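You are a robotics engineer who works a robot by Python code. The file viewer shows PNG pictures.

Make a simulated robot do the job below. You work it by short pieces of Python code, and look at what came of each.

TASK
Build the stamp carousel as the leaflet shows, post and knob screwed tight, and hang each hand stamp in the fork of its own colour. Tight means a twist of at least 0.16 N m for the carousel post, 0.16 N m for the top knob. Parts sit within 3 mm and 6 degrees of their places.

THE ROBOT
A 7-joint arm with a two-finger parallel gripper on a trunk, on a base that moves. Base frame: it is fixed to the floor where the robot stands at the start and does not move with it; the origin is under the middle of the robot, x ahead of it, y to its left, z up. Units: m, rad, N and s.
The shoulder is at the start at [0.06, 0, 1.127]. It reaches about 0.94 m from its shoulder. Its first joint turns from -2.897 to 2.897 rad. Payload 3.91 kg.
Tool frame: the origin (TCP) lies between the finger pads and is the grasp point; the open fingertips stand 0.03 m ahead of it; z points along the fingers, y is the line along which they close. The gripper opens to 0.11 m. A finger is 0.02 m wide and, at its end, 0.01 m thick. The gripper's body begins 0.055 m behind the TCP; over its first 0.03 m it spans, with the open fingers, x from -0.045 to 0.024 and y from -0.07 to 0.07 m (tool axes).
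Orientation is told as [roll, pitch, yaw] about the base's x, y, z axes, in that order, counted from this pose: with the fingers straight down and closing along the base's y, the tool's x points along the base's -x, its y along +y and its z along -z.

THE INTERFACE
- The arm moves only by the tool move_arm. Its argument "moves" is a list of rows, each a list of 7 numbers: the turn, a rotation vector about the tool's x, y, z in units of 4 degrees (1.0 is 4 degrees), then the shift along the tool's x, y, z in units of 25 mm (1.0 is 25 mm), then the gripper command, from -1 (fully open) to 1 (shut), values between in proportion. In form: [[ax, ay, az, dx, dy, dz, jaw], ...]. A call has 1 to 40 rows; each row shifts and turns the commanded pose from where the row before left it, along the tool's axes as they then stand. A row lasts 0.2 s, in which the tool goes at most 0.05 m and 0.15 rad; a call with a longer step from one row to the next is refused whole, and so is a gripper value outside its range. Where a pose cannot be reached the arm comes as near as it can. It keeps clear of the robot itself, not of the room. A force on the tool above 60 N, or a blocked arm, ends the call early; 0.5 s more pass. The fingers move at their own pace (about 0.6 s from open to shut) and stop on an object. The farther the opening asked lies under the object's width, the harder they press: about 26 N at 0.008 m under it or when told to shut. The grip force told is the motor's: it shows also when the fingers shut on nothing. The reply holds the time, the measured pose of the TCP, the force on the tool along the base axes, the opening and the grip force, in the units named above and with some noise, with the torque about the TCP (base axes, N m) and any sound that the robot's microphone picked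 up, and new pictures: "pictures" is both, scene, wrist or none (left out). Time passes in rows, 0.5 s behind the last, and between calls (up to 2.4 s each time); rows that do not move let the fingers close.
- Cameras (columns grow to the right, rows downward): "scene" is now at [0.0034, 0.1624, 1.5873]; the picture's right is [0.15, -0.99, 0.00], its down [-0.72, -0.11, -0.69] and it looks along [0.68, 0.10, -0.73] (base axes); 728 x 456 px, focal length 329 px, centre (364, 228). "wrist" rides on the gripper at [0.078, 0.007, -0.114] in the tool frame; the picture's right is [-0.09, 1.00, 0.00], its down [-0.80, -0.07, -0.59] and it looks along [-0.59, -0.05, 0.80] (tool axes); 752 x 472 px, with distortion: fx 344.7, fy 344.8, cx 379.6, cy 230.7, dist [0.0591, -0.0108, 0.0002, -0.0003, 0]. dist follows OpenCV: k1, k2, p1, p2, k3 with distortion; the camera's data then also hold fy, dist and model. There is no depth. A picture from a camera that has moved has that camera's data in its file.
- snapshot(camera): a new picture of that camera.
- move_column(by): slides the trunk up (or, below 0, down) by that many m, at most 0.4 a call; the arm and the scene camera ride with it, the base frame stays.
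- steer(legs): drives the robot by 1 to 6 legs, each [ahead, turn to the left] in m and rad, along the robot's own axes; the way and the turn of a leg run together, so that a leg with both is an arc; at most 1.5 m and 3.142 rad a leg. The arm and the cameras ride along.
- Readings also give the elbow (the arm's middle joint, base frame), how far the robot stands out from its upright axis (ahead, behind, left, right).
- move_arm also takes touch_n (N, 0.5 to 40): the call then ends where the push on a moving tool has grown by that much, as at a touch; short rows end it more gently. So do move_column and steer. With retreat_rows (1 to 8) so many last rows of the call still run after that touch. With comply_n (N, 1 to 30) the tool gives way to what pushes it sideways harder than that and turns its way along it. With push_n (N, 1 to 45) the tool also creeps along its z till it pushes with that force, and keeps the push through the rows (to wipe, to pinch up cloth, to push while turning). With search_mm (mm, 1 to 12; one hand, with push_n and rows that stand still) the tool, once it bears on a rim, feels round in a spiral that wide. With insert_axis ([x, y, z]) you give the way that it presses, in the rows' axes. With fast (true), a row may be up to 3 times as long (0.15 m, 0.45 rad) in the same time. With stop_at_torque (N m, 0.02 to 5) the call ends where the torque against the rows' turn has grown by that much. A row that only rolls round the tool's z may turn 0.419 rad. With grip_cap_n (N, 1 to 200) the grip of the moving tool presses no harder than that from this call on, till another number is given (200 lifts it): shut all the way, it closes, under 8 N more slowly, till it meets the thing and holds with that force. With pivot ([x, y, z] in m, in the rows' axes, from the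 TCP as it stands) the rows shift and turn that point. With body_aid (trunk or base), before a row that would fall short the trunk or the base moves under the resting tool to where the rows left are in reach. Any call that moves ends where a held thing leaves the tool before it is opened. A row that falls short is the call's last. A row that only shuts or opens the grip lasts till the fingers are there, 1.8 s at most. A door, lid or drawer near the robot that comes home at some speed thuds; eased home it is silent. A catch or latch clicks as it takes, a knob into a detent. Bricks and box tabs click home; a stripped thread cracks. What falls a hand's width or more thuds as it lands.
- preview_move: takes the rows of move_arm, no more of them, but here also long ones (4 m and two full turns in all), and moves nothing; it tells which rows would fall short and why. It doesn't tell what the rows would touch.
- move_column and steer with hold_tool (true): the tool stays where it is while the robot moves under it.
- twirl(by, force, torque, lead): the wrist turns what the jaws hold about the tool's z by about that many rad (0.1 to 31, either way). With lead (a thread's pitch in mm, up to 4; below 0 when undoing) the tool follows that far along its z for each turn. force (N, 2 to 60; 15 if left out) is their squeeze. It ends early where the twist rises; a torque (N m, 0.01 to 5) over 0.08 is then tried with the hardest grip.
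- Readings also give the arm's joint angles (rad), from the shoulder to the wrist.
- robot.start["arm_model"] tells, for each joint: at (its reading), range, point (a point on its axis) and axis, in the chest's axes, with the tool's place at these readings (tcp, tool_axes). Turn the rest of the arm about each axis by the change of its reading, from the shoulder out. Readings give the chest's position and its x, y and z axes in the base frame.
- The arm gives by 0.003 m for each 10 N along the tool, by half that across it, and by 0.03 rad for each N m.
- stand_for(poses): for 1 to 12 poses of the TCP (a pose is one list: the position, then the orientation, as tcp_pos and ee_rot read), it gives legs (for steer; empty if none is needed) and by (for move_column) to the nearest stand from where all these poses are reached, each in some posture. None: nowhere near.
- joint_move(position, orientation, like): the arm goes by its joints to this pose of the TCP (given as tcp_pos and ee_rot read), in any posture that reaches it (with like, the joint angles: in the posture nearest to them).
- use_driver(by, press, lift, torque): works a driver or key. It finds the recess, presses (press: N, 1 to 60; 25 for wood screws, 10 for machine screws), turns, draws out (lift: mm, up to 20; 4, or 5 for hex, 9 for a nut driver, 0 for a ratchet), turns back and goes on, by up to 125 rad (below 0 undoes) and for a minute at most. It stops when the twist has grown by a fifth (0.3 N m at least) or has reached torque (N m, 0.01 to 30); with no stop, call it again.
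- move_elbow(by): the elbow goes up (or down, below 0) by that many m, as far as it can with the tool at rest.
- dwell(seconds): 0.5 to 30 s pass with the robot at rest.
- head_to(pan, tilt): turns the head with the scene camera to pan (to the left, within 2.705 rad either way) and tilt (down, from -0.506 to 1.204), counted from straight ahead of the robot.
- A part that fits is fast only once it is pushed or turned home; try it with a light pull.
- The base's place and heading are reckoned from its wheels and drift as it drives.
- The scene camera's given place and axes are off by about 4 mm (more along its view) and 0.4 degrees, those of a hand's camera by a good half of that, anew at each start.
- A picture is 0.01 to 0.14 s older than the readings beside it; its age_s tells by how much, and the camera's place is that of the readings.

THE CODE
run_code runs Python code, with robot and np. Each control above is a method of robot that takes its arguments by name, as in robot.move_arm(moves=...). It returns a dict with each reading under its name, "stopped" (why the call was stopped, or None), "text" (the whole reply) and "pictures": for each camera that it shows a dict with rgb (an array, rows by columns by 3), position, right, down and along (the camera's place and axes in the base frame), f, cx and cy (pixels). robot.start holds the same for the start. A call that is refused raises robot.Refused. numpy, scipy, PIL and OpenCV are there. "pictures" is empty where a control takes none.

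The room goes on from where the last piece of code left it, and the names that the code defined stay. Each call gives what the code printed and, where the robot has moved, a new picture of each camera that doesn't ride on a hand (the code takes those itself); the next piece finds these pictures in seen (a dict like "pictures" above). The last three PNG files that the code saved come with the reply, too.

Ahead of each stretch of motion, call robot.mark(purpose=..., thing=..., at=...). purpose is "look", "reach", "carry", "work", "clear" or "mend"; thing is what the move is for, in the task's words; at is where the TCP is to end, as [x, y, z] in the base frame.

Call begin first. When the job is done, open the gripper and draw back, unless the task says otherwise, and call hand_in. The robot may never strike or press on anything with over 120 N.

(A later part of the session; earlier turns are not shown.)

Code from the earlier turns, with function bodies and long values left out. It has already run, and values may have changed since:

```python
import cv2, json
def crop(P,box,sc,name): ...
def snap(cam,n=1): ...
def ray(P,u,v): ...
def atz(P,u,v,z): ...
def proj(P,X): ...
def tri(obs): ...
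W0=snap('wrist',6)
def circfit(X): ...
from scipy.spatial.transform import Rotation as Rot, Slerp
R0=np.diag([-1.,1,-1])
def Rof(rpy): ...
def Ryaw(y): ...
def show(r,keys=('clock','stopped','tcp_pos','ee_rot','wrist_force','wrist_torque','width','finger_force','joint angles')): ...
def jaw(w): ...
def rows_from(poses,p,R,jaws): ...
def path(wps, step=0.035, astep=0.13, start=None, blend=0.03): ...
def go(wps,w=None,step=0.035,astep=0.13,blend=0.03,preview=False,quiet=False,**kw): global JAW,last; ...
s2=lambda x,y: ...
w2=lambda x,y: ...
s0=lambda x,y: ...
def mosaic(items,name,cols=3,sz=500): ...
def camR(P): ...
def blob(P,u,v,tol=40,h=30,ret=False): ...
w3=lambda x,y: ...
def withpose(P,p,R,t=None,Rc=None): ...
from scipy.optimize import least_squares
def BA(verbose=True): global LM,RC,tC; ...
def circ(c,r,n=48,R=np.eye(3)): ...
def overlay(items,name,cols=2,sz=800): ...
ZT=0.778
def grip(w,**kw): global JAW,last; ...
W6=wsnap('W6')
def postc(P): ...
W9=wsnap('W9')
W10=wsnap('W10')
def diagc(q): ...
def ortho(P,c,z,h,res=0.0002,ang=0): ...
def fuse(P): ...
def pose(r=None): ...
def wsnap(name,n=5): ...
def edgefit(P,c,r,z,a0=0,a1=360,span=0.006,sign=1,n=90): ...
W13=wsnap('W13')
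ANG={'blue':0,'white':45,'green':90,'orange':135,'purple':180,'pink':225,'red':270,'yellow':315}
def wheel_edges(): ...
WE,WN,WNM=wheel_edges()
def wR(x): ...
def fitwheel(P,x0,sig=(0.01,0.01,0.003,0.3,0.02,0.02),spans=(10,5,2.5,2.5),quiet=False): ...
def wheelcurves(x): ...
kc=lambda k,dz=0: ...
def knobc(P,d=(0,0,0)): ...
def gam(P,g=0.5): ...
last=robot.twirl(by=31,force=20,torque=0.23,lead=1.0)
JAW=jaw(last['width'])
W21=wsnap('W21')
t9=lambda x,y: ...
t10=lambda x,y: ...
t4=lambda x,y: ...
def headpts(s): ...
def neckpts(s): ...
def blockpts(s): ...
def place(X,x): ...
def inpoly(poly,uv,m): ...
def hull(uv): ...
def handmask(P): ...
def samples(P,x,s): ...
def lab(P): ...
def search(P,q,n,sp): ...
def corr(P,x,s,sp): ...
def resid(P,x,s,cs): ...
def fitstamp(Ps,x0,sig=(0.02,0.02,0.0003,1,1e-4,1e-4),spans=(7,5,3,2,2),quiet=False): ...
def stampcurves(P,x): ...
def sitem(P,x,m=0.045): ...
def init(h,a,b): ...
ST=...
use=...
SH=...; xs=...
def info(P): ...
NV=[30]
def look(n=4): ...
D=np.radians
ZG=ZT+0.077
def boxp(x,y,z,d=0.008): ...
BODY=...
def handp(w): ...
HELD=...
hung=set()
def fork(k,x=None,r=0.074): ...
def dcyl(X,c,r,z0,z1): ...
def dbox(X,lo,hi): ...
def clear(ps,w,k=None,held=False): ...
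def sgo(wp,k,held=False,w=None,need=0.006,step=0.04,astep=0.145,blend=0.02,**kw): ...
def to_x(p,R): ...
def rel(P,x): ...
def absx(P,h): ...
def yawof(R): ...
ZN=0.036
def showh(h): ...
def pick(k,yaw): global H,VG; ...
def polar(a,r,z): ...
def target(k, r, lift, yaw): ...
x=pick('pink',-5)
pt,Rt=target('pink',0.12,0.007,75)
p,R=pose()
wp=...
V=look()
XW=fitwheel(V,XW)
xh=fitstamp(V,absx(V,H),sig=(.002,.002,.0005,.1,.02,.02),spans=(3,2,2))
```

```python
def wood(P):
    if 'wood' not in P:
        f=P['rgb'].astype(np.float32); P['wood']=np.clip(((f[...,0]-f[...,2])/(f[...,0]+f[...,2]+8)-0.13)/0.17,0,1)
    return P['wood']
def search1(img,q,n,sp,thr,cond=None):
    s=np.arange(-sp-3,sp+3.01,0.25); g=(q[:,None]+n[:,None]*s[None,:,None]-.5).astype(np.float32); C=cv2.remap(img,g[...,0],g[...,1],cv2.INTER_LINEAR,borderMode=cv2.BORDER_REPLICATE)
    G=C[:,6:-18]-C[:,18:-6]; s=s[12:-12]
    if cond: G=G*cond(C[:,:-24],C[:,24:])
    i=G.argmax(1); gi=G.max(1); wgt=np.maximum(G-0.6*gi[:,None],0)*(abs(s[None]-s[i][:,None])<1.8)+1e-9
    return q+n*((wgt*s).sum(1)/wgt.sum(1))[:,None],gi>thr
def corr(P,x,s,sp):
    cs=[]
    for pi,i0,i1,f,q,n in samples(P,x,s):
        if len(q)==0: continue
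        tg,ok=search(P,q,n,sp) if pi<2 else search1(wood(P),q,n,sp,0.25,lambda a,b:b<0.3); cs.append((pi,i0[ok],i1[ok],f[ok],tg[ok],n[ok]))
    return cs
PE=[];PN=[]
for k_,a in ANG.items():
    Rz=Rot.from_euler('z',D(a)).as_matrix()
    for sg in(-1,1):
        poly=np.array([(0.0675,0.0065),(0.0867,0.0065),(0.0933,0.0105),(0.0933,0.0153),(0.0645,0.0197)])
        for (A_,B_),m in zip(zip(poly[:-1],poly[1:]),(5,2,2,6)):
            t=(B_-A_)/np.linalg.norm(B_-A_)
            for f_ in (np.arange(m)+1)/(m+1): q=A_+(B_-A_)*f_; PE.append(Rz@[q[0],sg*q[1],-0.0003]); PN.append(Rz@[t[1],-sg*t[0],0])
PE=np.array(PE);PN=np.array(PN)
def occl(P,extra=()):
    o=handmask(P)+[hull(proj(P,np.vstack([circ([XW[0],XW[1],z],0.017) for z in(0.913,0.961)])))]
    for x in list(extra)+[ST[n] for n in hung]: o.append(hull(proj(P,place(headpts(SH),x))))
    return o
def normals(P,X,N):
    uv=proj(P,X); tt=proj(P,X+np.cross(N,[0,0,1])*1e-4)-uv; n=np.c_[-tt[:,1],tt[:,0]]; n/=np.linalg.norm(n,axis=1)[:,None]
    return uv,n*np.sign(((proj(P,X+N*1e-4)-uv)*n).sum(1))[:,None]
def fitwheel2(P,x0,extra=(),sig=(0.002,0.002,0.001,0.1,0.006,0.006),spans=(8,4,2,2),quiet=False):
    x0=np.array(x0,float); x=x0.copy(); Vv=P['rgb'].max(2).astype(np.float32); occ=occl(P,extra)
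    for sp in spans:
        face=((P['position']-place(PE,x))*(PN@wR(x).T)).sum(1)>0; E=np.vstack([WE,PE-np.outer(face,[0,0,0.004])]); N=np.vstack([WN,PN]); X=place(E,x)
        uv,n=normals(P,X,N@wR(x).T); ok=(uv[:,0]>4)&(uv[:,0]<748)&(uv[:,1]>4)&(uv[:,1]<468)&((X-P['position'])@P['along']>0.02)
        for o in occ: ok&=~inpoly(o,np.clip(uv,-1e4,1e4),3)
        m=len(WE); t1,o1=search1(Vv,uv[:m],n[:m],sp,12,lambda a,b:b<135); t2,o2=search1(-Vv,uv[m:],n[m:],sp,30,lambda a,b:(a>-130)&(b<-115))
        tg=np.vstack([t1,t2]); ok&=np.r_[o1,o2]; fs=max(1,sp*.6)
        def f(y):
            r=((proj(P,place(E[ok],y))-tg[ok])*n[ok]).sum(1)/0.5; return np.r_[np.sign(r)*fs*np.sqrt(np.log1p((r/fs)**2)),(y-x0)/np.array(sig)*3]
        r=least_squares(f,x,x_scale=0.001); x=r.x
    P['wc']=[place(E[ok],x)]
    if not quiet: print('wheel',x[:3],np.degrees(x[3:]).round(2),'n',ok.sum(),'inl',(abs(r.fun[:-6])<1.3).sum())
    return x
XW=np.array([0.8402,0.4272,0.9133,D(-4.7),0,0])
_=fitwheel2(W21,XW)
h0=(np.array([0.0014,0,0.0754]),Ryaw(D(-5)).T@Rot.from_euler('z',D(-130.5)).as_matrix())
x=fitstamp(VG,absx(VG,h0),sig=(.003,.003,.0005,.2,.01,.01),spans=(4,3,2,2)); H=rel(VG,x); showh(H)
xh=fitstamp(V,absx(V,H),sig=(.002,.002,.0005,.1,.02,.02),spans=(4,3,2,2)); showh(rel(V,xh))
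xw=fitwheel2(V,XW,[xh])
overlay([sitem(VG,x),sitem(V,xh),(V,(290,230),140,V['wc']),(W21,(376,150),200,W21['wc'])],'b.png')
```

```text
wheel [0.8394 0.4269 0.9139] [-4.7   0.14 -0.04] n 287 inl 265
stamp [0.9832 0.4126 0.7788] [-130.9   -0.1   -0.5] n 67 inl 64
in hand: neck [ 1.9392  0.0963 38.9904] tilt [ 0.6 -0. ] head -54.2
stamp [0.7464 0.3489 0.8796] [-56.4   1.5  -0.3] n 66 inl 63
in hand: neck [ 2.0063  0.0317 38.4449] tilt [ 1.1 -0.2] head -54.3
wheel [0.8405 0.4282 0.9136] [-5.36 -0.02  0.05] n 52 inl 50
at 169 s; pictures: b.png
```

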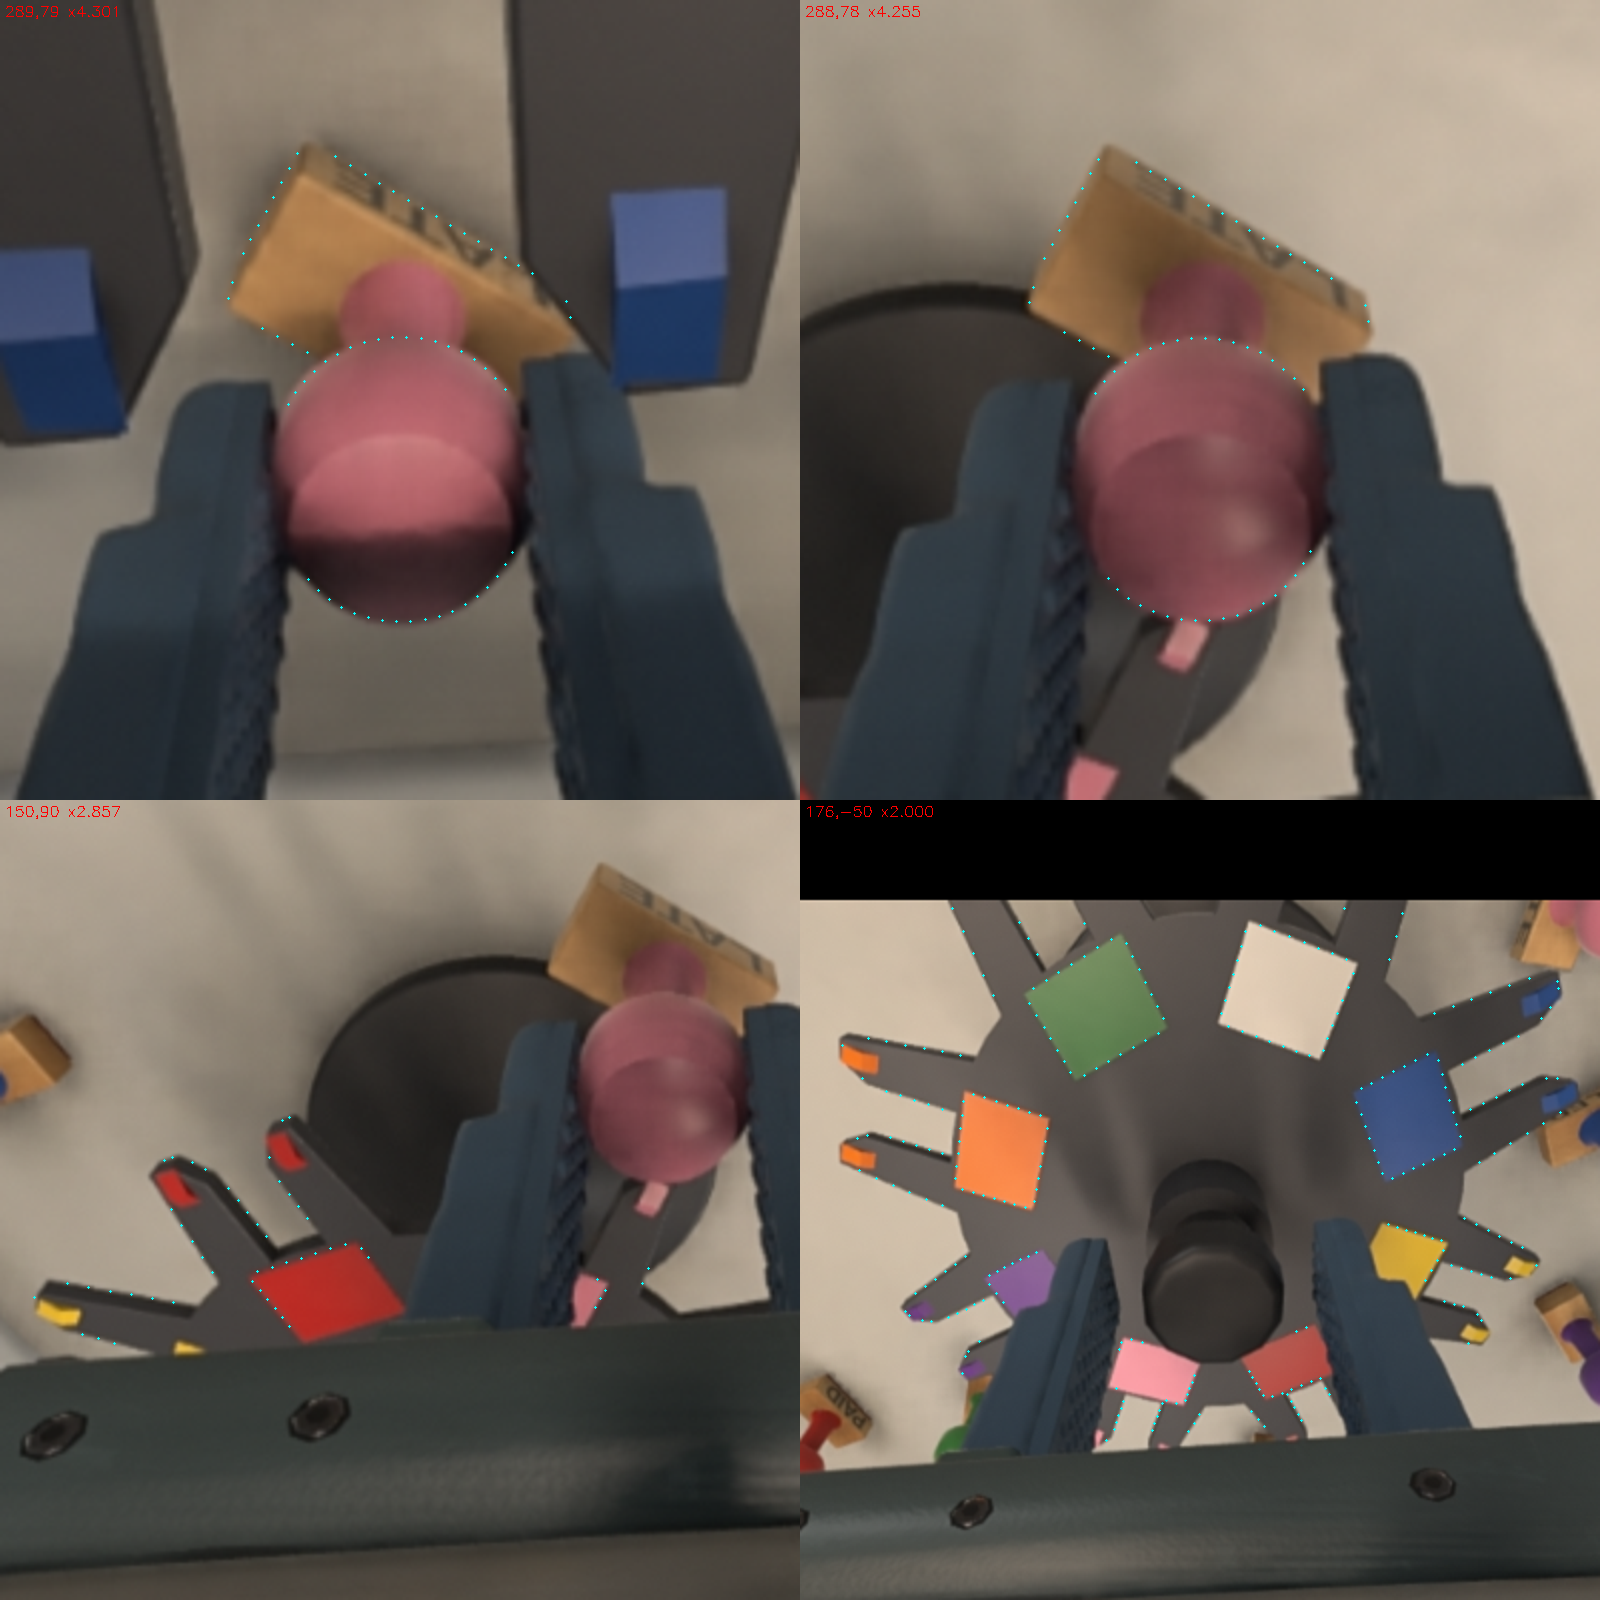

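```python
def infork(k,xs_,xw):
    a=xw[3]+D(ANG[k]); n=place(np.array([[0,0,0.0405]]),xs_)[0]; d=Rot.from_euler('z',-D(ANG[k])).as_matrix()@wR(xw).T@(n-xw[:3])
    print(k,'in fork: r %.1f side %.1f lift %.1f mm; turn %.1f deg; tilt %.1f'%(*(d*1000),(np.degrees(xs_[3]-a))%180-90,np.degrees(np.hypot(*xs_[4:]))))
def measure(k):
    global V,XW,xh
    V=look(); xh=fitstamp(V,absx(V,H),sig=(.002,.002,.0003,.1,.02,.02),spans=(3,2,2)); showh(rel(V,xh)); XW=fitwheel2(V,XW,[xh]); infork(k,xh,XW)
XW=xw; H=rel(V,xh)
y=yawof(pose()[1])
go([target('pink',0.106,0.007,y),target('pink',0.075,0.007,y)],step=0.005,astep=0.05,blend=0.002,touch_n=3)
measure('pink'); overlay([sitem(V,xh),(V,(376,180),180,V['wc'])],'b.png')
```

```text
{'clock': 171.9, 'stopped': None, 'tcp_pos': [0.7849, 0.3832, 0.9541], 'ee_rot': [-0.001, 0.001, 1.312], 'wrist_force': [-0.1, 0.0, -0.8], 'wrist_torque': [0.0, -0.01, -0.02], 'width': 0.0253, 'finger_force': 25.8, 'joint angles': [-0.068, 0.607, 0.262, 1.923, -0.253, 0.641, -0.806]}
["joints allow a turn about the tool's z of: [4.887, -2.793]"]
stamp [0.7844 0.3817 0.8799] [-49.8   0.9   0. ] n 58 inl 55
in hand: neck [ 2.2347  0.15   38.2814] tilt [ 1.  -0.4] head -55.0
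wheel [0.841  0.4294 0.9142] [-4.96 -0.03  0.25] n 129 inl 118
pink in fork: r 74.4 side 0.6 lift 5.9 mm; turn 0.1 deg; tilt 0.9
at 172 s; pictures: scene, b.png
```

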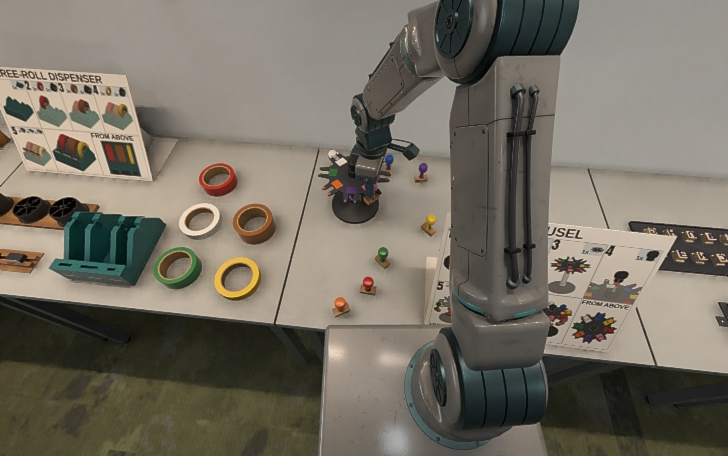

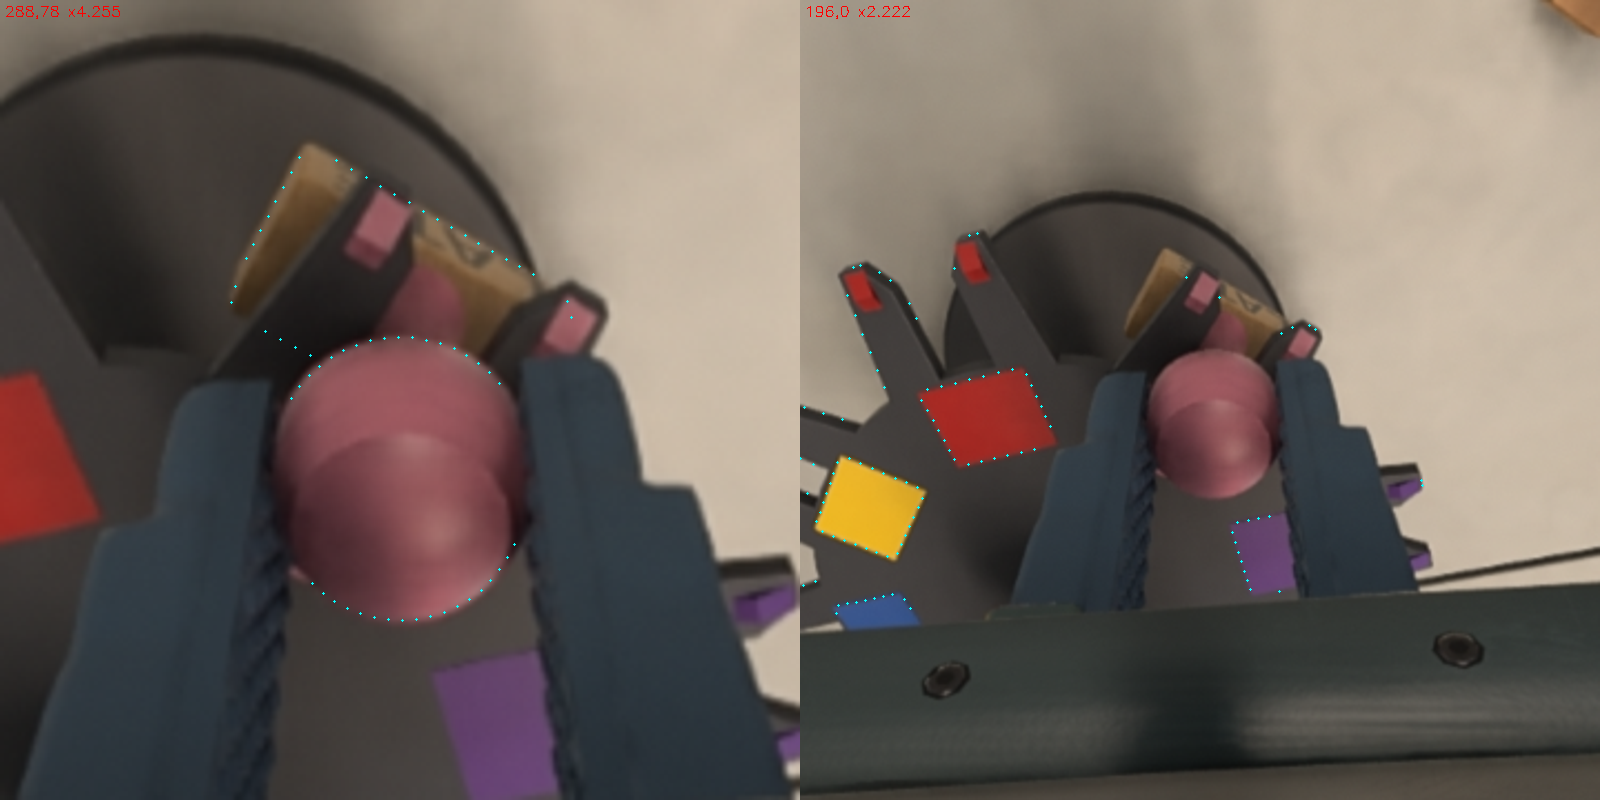

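```python
crop(W0,(338,136,438,226),16,'a.png')
```

```text
at 172 s; pictures: a.png
```

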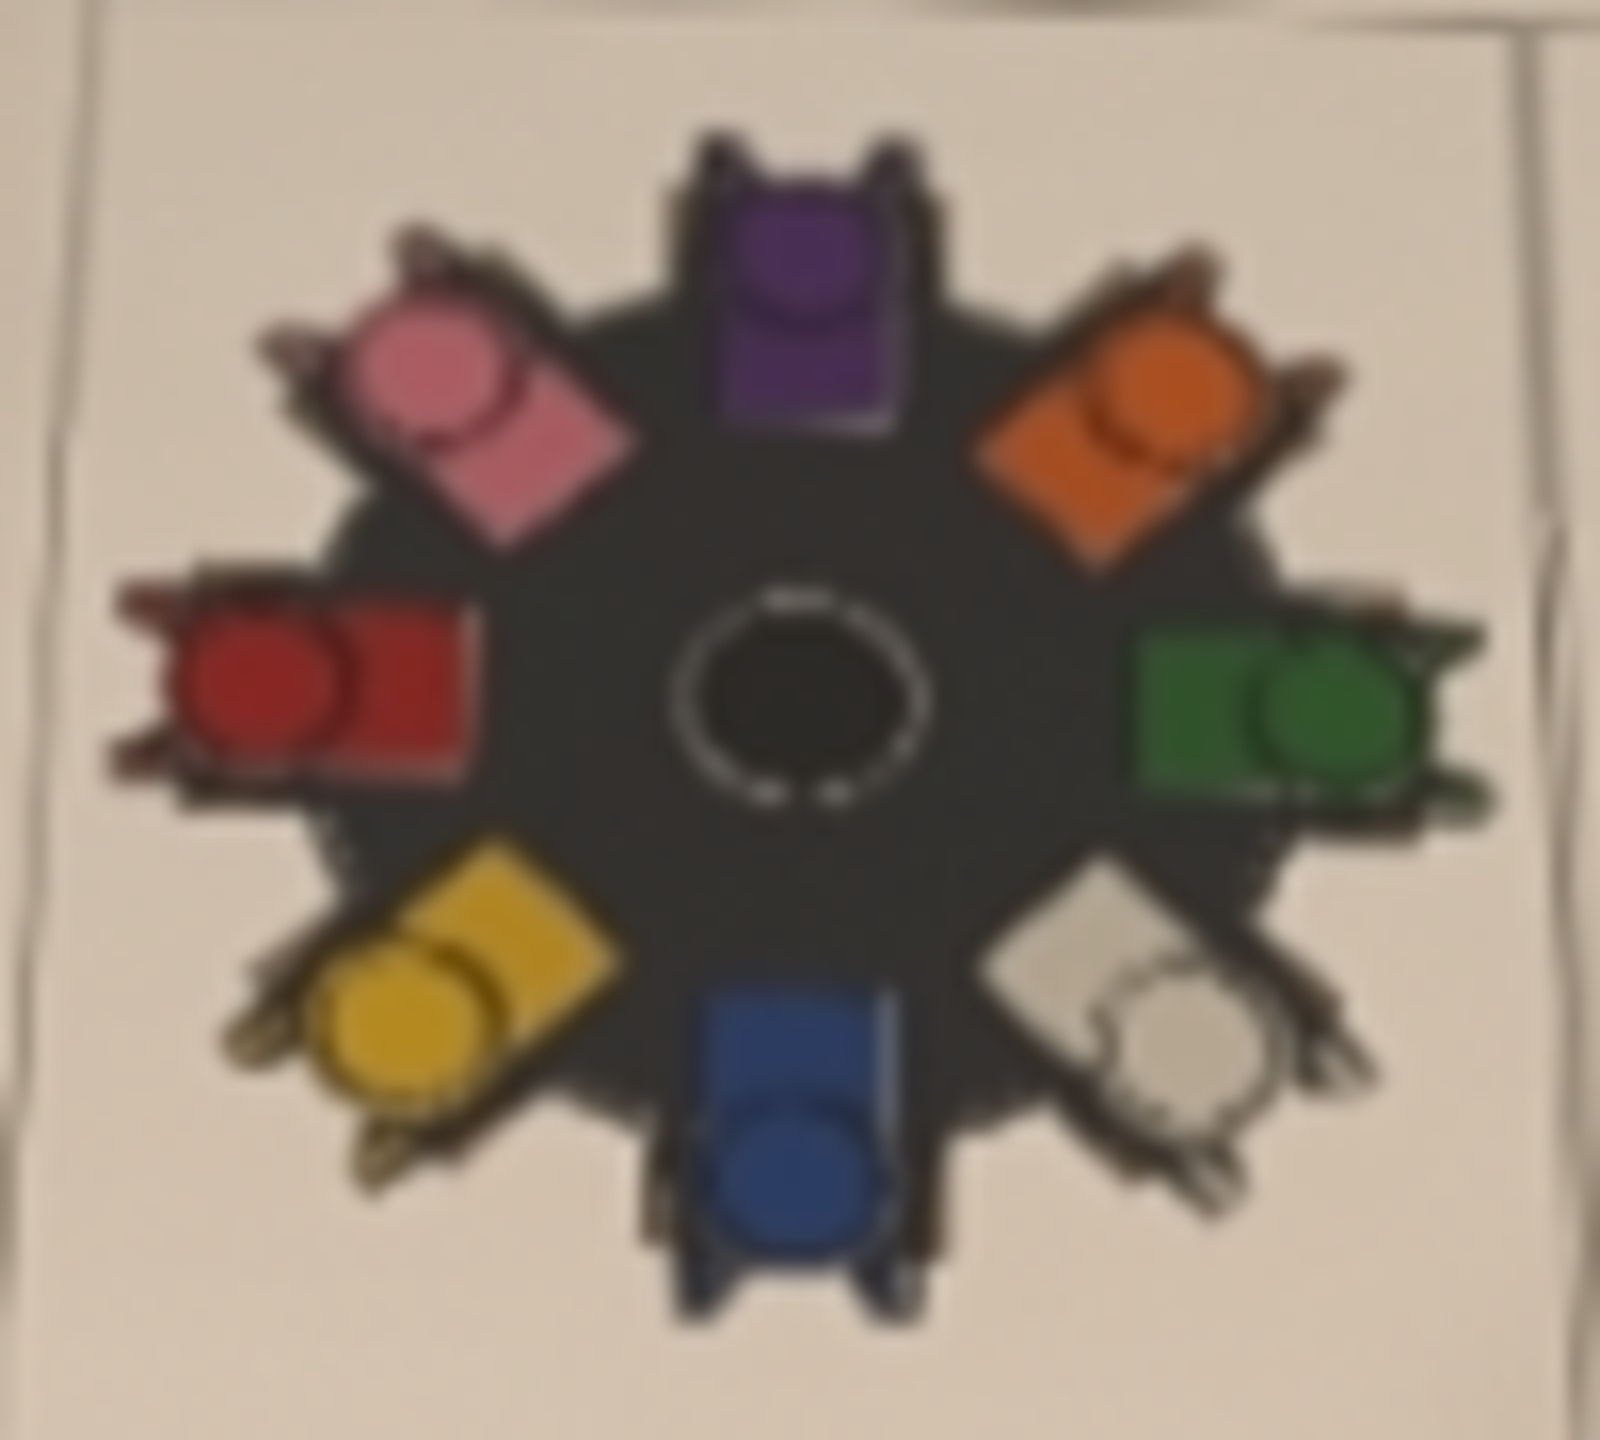

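```python
H=rel(V,xh)
go([target('pink',0.0738,-0.003,y)],step=0.0015,astep=0.05,touch_n=2)
measure('pink'); overlay([sitem(V,xh),(V,(376,180),180,V['wc'])],'b.png')
```

```text
{'clock': 173.6, 'stopped': None, 'tcp_pos': [0.7835, 0.3837, 0.9457], 'ee_rot': [-0.001, -0.001, 1.312], 'wrist_force': [-0.5, 0.3, -0.2], 'wrist_torque': [0.02, 0.01, 0.04], 'width': 0.0253, 'finger_force': 25.7, 'joint angles': [-0.073, 0.623, 0.257, 1.925, -0.26, 0.623, -0.801]}
["joints allow a turn about the tool's z of: [4.887, -2.967]"]
stamp [0.7831 0.3822 0.8719] [-50.4   1.   -0. ] n 58 inl 52
in hand: neck [ 2.2816  0.2658 38.1356] tilt [ 1.  -0.4] head -54.4
wheel [0.8401 0.4293 0.9143] [-4.99  0.09  0.05] n 123 inl 111
pink in fork: r 74.5 side 0.0 lift -1.9 mm; turn -0.4 deg; tilt 1.0
at 174 s; pictures: scene, b.png
```

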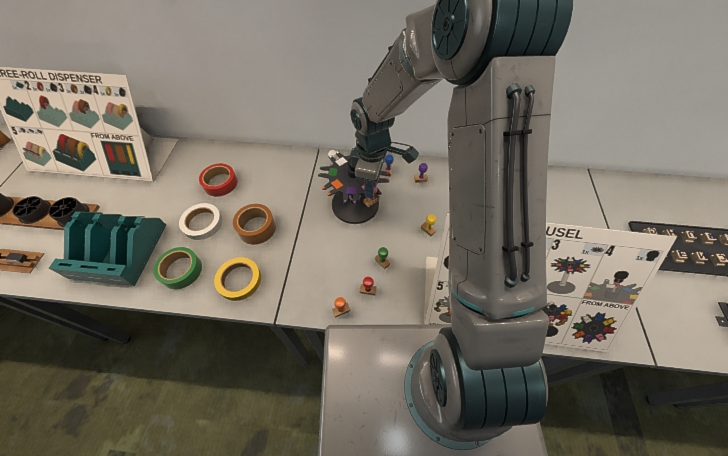

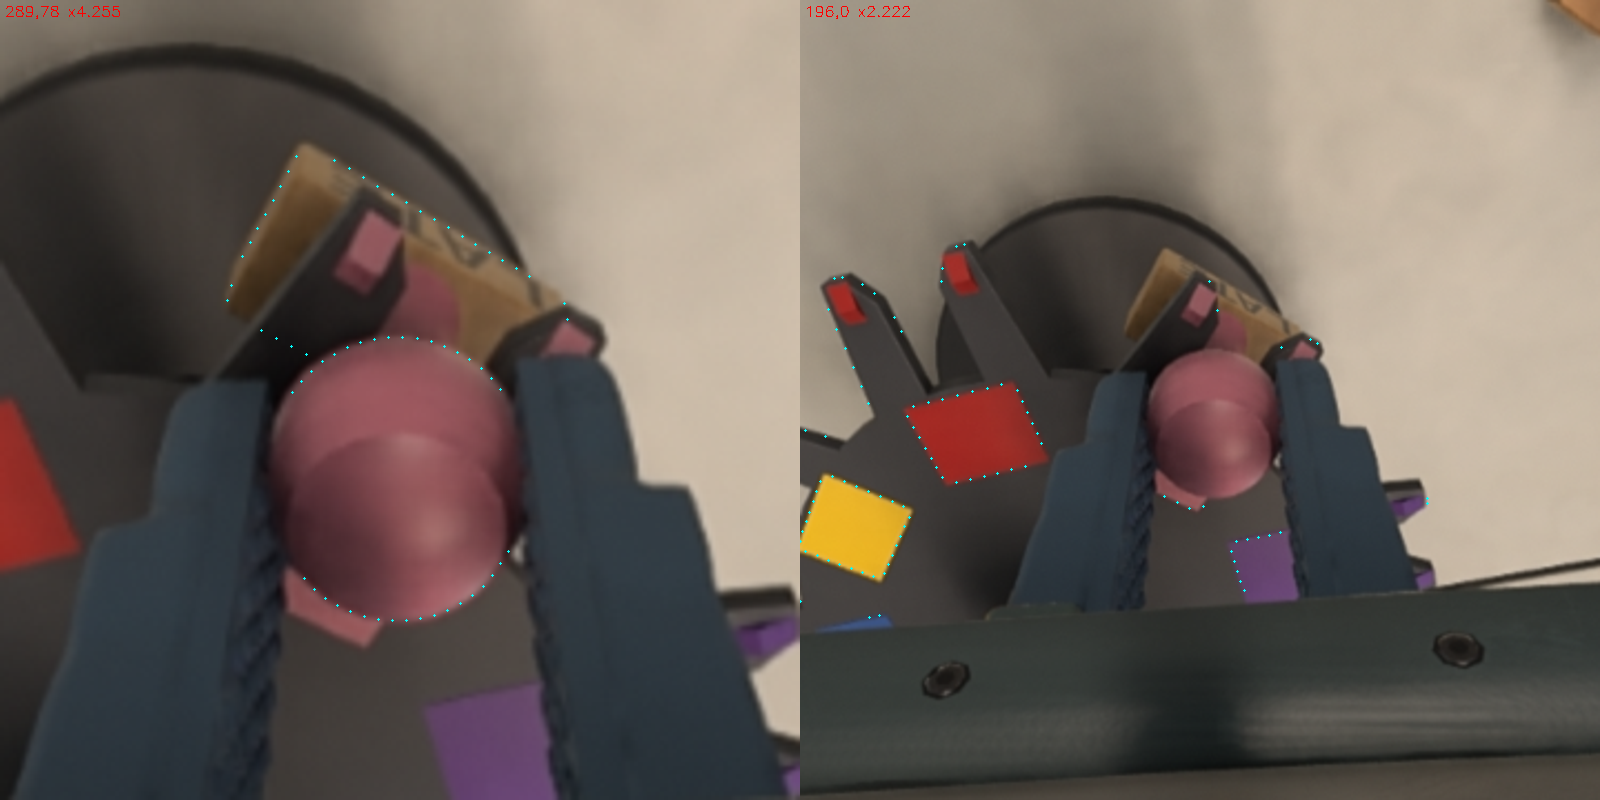

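```python
def release(k):
    global V,XW
    p,R=pose(); robot.mark(purpose='clear',thing=k+' hand stamp',at=[p[0],p[1],1.0])
    grip(0.04); V=look(); x=fitstamp(V,absx(V,H),sig=(.003,.003,.002,.2,.03,.03),spans=(5,3,2,2)); showh(rel(V,x)); XW=fitwheel2(V,XW,[x],sig=(.002,.002,.001,.1,.02,.02)); infork(k,x,XW); ST[k]=x; hung.add(k)
Vb,xb=V,xh
release('pink'); overlay([sitem(Vb,xb),sitem(V,ST['pink'])],'b.png')
```

```text
{'clock': 174.2, 'stopped': None, 'tcp_pos': [0.7835, 0.3839, 0.9455], 'ee_rot': [-0.001, 0.001, 1.312], 'wrist_force': [-0.3, 0.2, 0.6], 'wrist_torque': [0.0, -0.01, -0.01], 'width': 0.0406, 'finger_force': 0.0, 'joint angles': [-0.075, 0.623, 0.257, 1.925, -0.26, 0.623, -0.799]}
stamp [0.7839 0.3821 0.87  ] [-51.    1.9  -1.2] n 86 inl 71
in hand: neck [ 2.9802  0.068  39.8088] tilt [2.2 0.5] head -53.8
wheel [0.8405 0.4294 0.9143] [-5.44  0.55 -0.24] n 134 inl 117
pink in fork: r 75.2 side 0.9 lift -3.1 mm; turn -0.6 deg; tilt 2.2
at 174 s; pictures: scene, b.png
```

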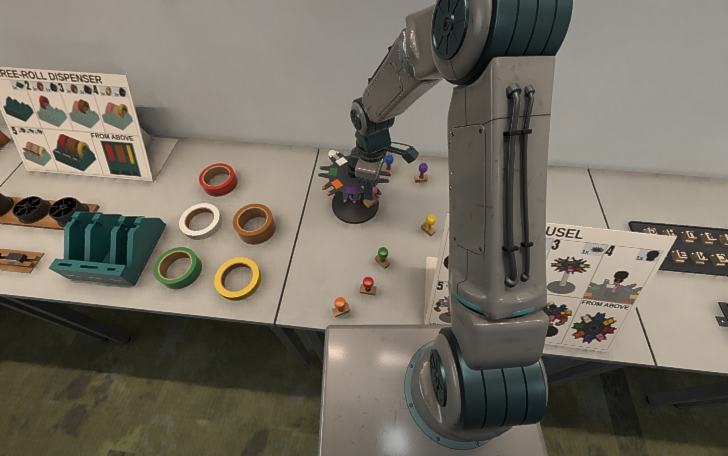

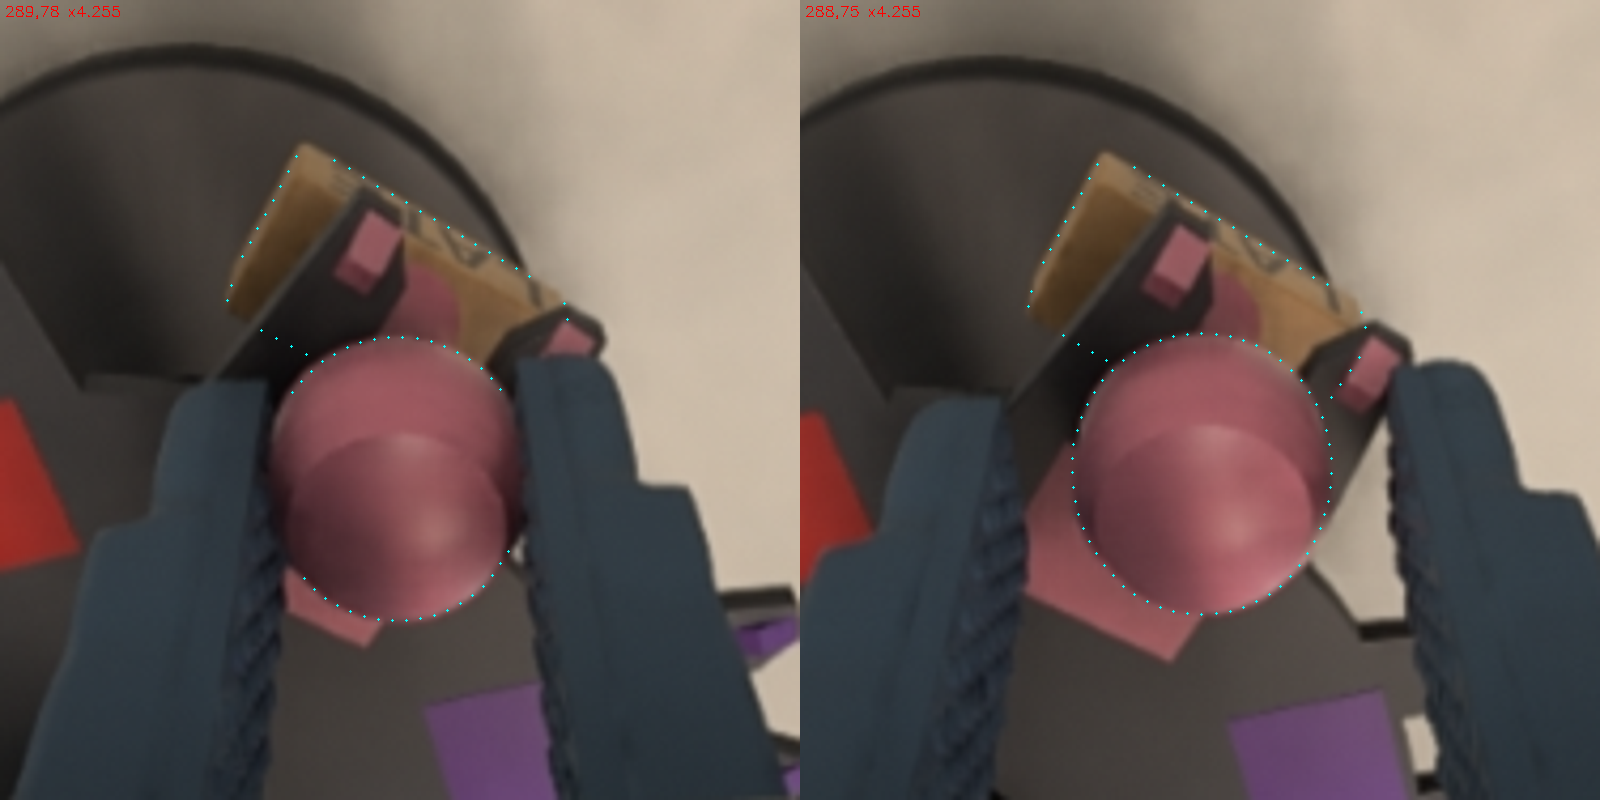

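```python
ZREST=0.0445; ZG=ZT+0.0795; ZW=0.9138
def target(k,r,lift,yaw):
    R=Ryaw(D(yaw)); b=R@H[1][:,0]; e=(XW[3]+D(ANG[k])+np.pi/2-np.arctan2(b[1],b[0])+np.pi/2)%np.pi-np.pi/2
    R=Ryaw(D(yaw)+e); n=fork(k,r=r)+[0,0,lift-(ZREST-ZN)]
    return n-R@(H[0]+H[1][:,2]*ZN),R
def infork(k,xs_,xw):
    a=xw[3]+D(ANG[k]); M=Rot.from_euler('z',-D(ANG[k])).as_matrix()@wR(xw).T; d,b=(place(np.array([[0,0,ZREST],[0,0,0]]),xs_)-xw[:3])@M.T
    print(k,'in fork: r %.1f side %.1f lift %.1f mm (foot r %.1f side %.1f); turn %.1f deg; tilt %.1f'%(*(d*1000),*(b[:2]*1000),(np.degrees(xs_[3]-a))%180-90,np.degrees(np.hypot(*xs_[4:]))))
def pick(k,yaw):
    global H,VG
    x=ST[k]; sgo([([x[0],x[1],ZG],Ryaw(D(yaw)))],k,w=0.04,step=0.025,quiet=True)
    V=look(3); x=fitstamp(V,x,sig=(.01,.01,.0003,1,1e-4,1e-4),spans=(5,3,2,2)); h=rel(V,x); showh(h)
    n=h[0]+h[1][:,2]*ZN; assert abs(n[0])<0.005 and abs(n[1])<0.004 and n[2]<0.0465
    grip(0); assert 0.02<last['width']<0.03
    VG=look(); h[0][1]=0; x=fitstamp(VG,absx(VG,h),sig=(.003,.003,.0002,.2,.01,.01),spans=(4,3,2,2)); H=rel(VG,x); showh(H); return x
def measure(k,upd=True):
    global V,XW,xh,H
    V=look(); xh=fitstamp(V,absx(V,H),sig=(.002,.002,.0001,.1,.01,.01),spans=(3,2,2)); showh(rel(V,xh)); XW=fitwheel2(V,XW,[xh]); infork(k,xh,XW)
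    if upd: H=rel(V,xh)
def reach(k,wp,**kw):
    global V
    x=ST[k]; robot.mark(purpose='reach',thing=k+' hand stamp',at=[x[0],x[1],ZG]); sgo(wp,k,**kw)
    V=look(); x[2]=ZT; ST[k]=fitstamp(V,x)
def carry(k,wp,yaw,**kw):
    robot.mark(purpose='carry',thing=k+' hand stamp',at=target(k,0.074,0,yaw)[0].tolist()); sgo(wp,k,held=True,**kw); measure(k)
k='purple'; x=ST[k]; p,R=pose()
reach(k,[([p[0],p[1],1.0],None),([0.86,0.28,0.99],Ryaw(D(85))),([x[0],x[1],0.94],Ryaw(D(90))),([x[0],x[1],0.905],Ryaw(D(90)))],need=0,w=0.046)
Va=V; xa=ST[k].copy()
x=pick(k,90); pt,Rt=target(k,0.12,0.009,79); print(pt,yawof(Rt)); p,R=pose()
carry(k,[([p[0]-0.005,p[1],0.93],None),(polar(-95,0.165,0.962),Ryaw(D(87))),(polar(-130,0.15,0.962),Ryaw(D(84))),(polar(-165,0.145,0.96),Ryaw(D(81))),(pt,Rt)],79)
xp=fitstamp(V,ST['pink'],sig=(.003,.003,.003,.2,.03,.03),spans=(5,3,2,2)); infork('pink',xp,XW)
overlay([sitem(Va,xa),sitem(V,xh),(V,(300,180),220,V['wc']),sitem(V,xp)],'b.png')
```

```text
clearance mm {'wall': 30, 'wheel': 7, 'knob': 32, 'pink': 9}
{'clock': 176.7, 'stopped': None, 'tcp_pos': [0.9434, 0.2254, 0.9038], 'ee_rot': [0.005, -0.006, 1.572], 'wrist_force': [-0.3, 0.6, 0.0], 'wrist_torque': [0.01, 0.01, -0.02], 'width': 0.0464, 'finger_force': 0.2, 'joint angles': [0.23, 0.981, 0.3, 1.34, -0.319, 0.873, -1.403]}
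["joints allow a turn about the tool's z of: [5.236, -1.92]"]
stamp [0.939  0.2283 0.778 ] [-82.8  -0.    0. ] n 90 inl 65
clearance mm {'wall': 28}
["joints allow a turn about the tool's z of: [5.236, -1.92]"]
stamp [0.9389 0.2275 0.7781] [-82.8  -0.    0. ] n 93 inl 74
in hand: neck [ 0.0404 -1.03   43.6715] tilt [ 0.2 -0.4] head -7.2
{'clock': 178.1, 'stopped': None, 'tcp_pos': [0.9374, 0.2277, 0.8585], 'ee_rot': [-0.007, 0.004, 1.571], 'wrist_force': [0.3, -0.4, 0.3], 'wrist_torque': [0.04, 0.05, 0.0], 'width': 0.0254, 'finger_force': 26.0, 'joint angles': [0.208, 1.045, 0.272, 1.36, -0.344, 0.778, -1.374]}
stamp [0.9385 0.2275 0.7782] [-82.9   0.1  -0.7] n 71 inl 54
in hand: neck [ 0.0982 -0.2387 43.6189] tilt [0.3 0.3] head -7.1
[0.7208 0.4409 0.958 ] 77.45321016783622
clearance mm {'wall': 35, 'wheel': 11, 'leaflet': 29, 'pink': 26}
{'clock': 180.9, 'stopped': None, 'tcp_pos': [0.7209, 0.4405, 0.9586], 'ee_rot': [0.003, 0.001, 1.359], 'wrist_force': [-0.3, -0.7, -0.3], 'wrist_torque': [-0.02, 0.0, -0.01], 'width': 0.0254, 'finger_force': 26.3, 'joint angles': [-0.23, 0.529, 0.257, 2.058, -0.232, 0.581, -0.695]}
["joints allow a turn about the tool's z of: [4.887, -3.142]"]
stamp [0.7208 0.4406 0.8792] [-95.4   0.6  -0.5] n 71 inl 62
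in hand: neck [ 0.0591 -0.2677 43.6041] tilt [0.7 0.5] head -6.8
wheel [0.8415 0.4298 0.9134] [-5.45  0.11  0.01] n 209 inl 191
purple in fork: r 121.5 side 1.1 lift 10.3 mm (foot r 121.2 side 0.7); turn 0.1 deg; tilt 0.8
stamp [0.7823 0.3832 0.871 ] [-50.    1.   -0.6] n 83 inl 64
pink in fork: r 76.0 side -1.4 lift 2.1 mm (foot r 75.3 side -1.7); turn 0.4 deg; tilt 1.1
at 181 s; pictures: scene, b.png
```

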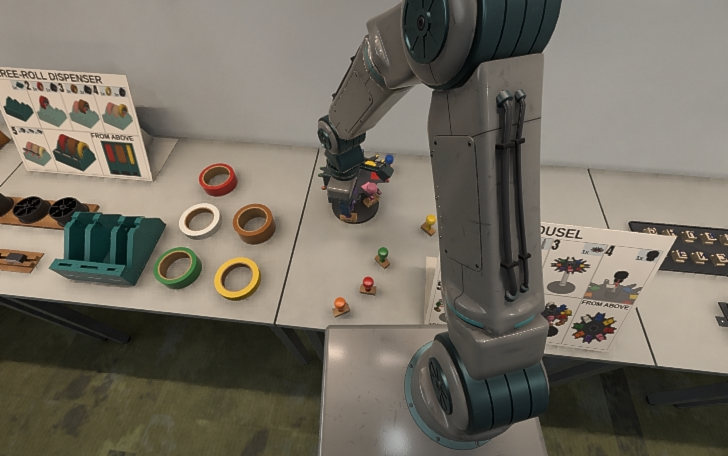

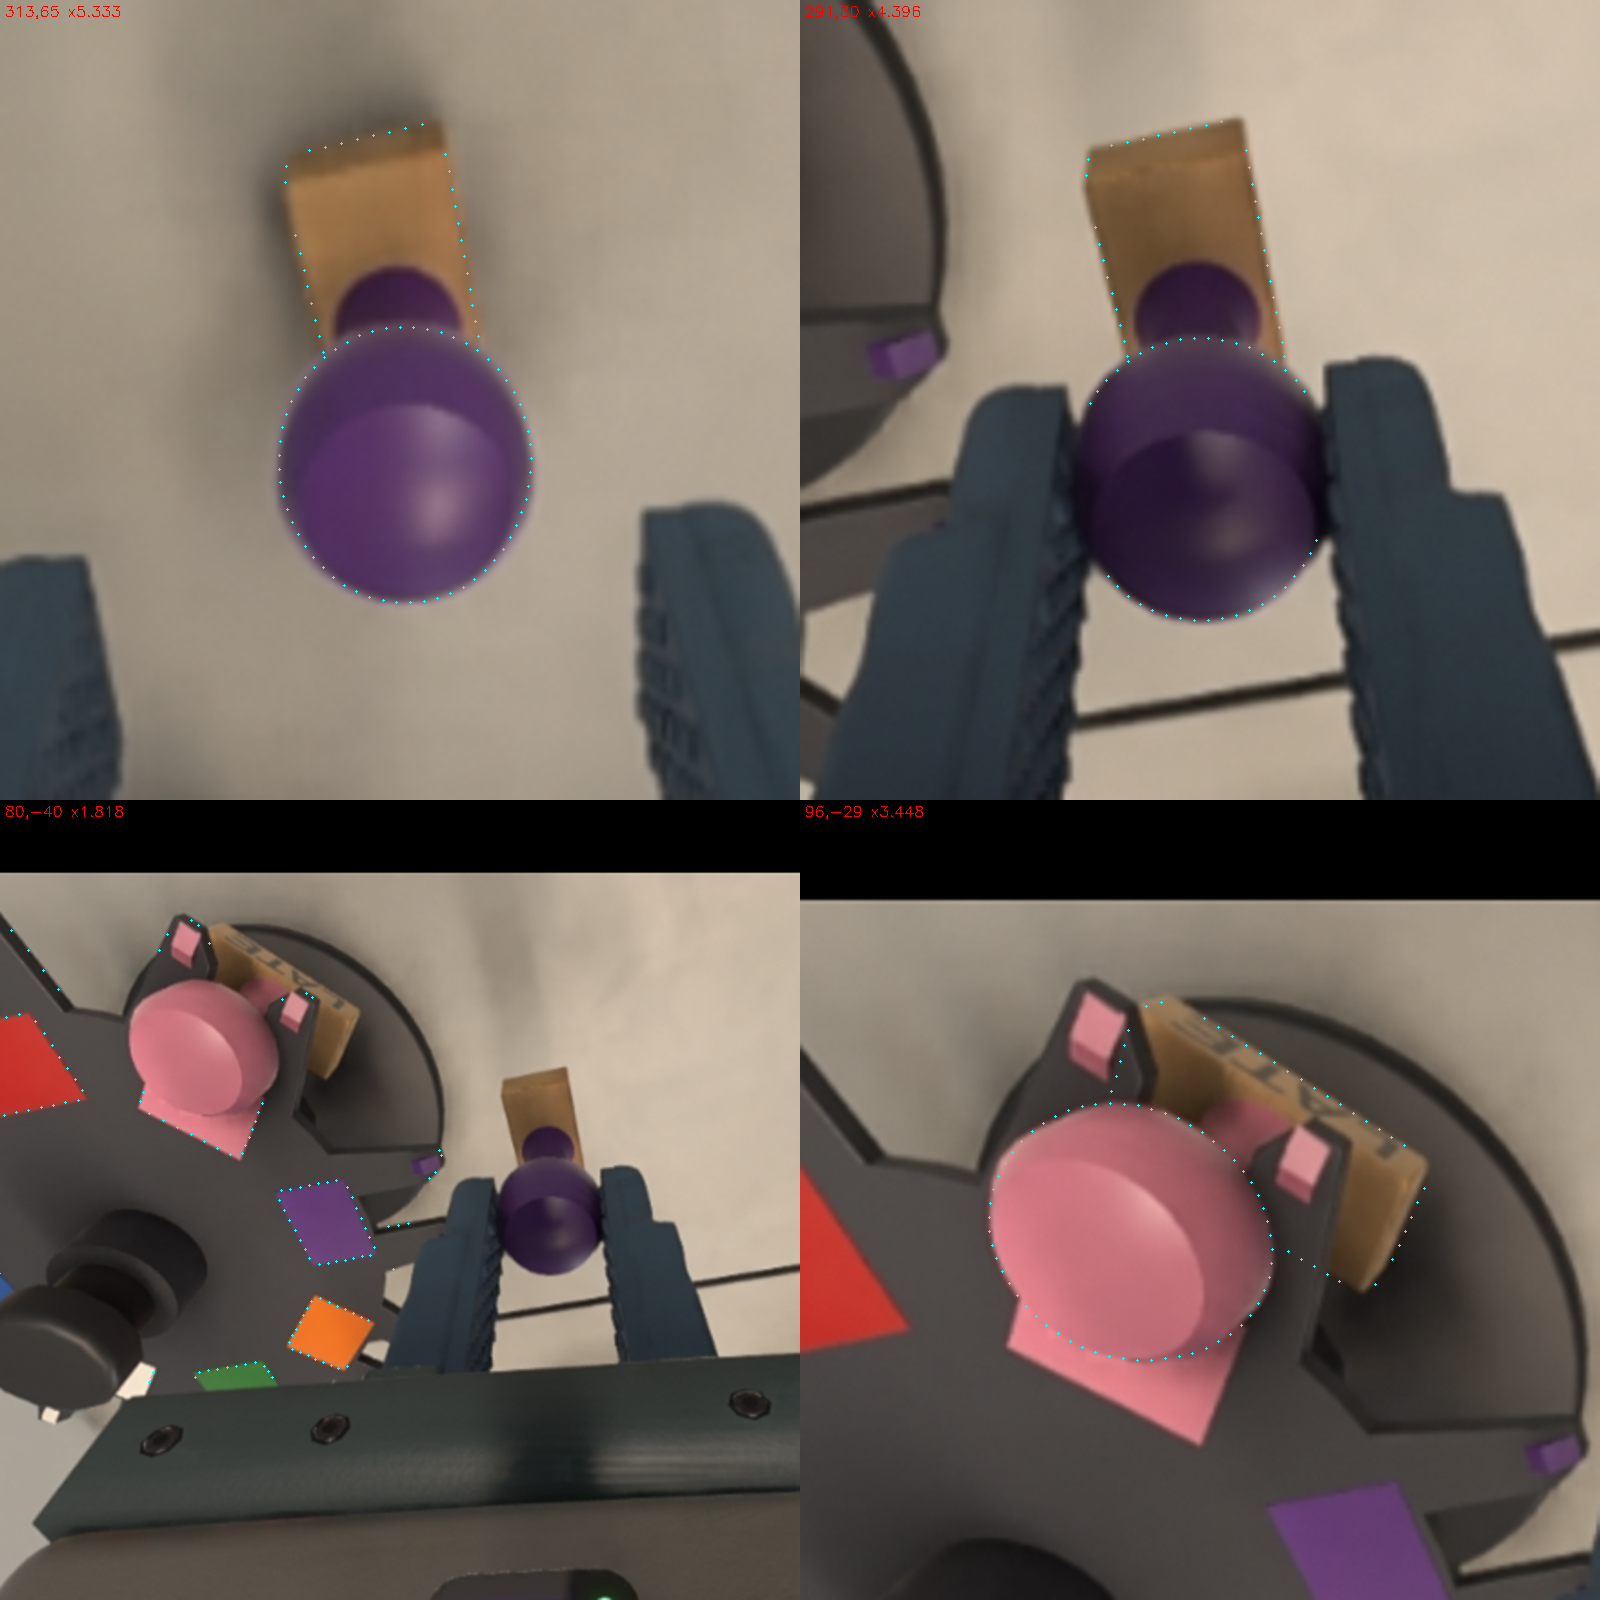

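```python
LOG=[]
def insert(k):
    y=yawof(pose()[1])
    r=go([target(k,0.106,0.009,y),target(k,0.075,0.009,y)],step=0.005,astep=0.05,blend=0.002,touch_n=3); measure(k,False); assert not r['stopped']
def lower(k,lift=0.0):
    r=go([target(k,0.0738,lift,yawof(pose()[1]))],step=0.0025,astep=0.05,touch_n=2); measure(k,False)
LOG.append((V,XW.copy(),set(hung)))
insert(k); lower(k,-0.001)
overlay([sitem(V,xh),(V,(300,180),220,V['wc'])],'b.png')
```

```text
{'clock': 183.5, 'stopped': None, 'tcp_pos': [0.7671, 0.4347, 0.9571], 'ee_rot': [0.001, -0.002, 1.35], 'wrist_force': [0.2, 0.1, -0.4], 'wrist_torque': [0.01, -0.03, 0.0], 'width': 0.0254, 'finger_force': 26.4, 'joint angles': [-0.188, 0.604, 0.253, 1.916, -0.234, 0.649, -0.747]}
["joints allow a turn about the tool's z of: [4.887, -2.967]"]
stamp [0.7681 0.4357 0.8779] [-96.    0.6  -0.8] n 58 inl 54
in hand: neck [ 0.2261 -0.2568 43.579 ] tilt [0.6 0.6] head -6.8
wheel [0.8413 0.4294 0.9138] [-5.49 -0.17  0.  ] n 219 inl 204
purple in fork: r 73.9 side 1.3 lift 8.6 mm (foot r 73.4 side 0.6); turn -0.5 deg; tilt 1.0
{'clock': 185.0, 'stopped': None, 'tcp_pos': [0.7667, 0.4377, 0.9467], 'ee_rot': [0.001, -0.002, 1.359], 'wrist_force': [1.0, -0.4, 0.2], 'wrist_torque': [-0.02, -0.03, 0.0], 'width': 0.0254, 'finger_force': 26.3, 'joint angles': [-0.195, 0.623, 0.25, 1.916, -0.243, 0.632, -0.747]}
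["joints allow a turn about the tool's z of: [4.887, -2.967]"]
stamp [0.768  0.4381 0.8674] [-95.4   0.6  -0.7] n 58 inl 53
in hand: neck [ 0.1598 -0.2379 43.5814] tilt [0.6 0.7] head -6.8
wheel [0.841  0.4305 0.9131] [-5.51 -0.2   0.06] n 206 inl 186
purple in fork: r 73.9 side -0.1 lift -1.2 mm (foot r 73.4 side -0.7); turn 0.2 deg; tilt 0.9
at 185 s; pictures: scene, b.png
```

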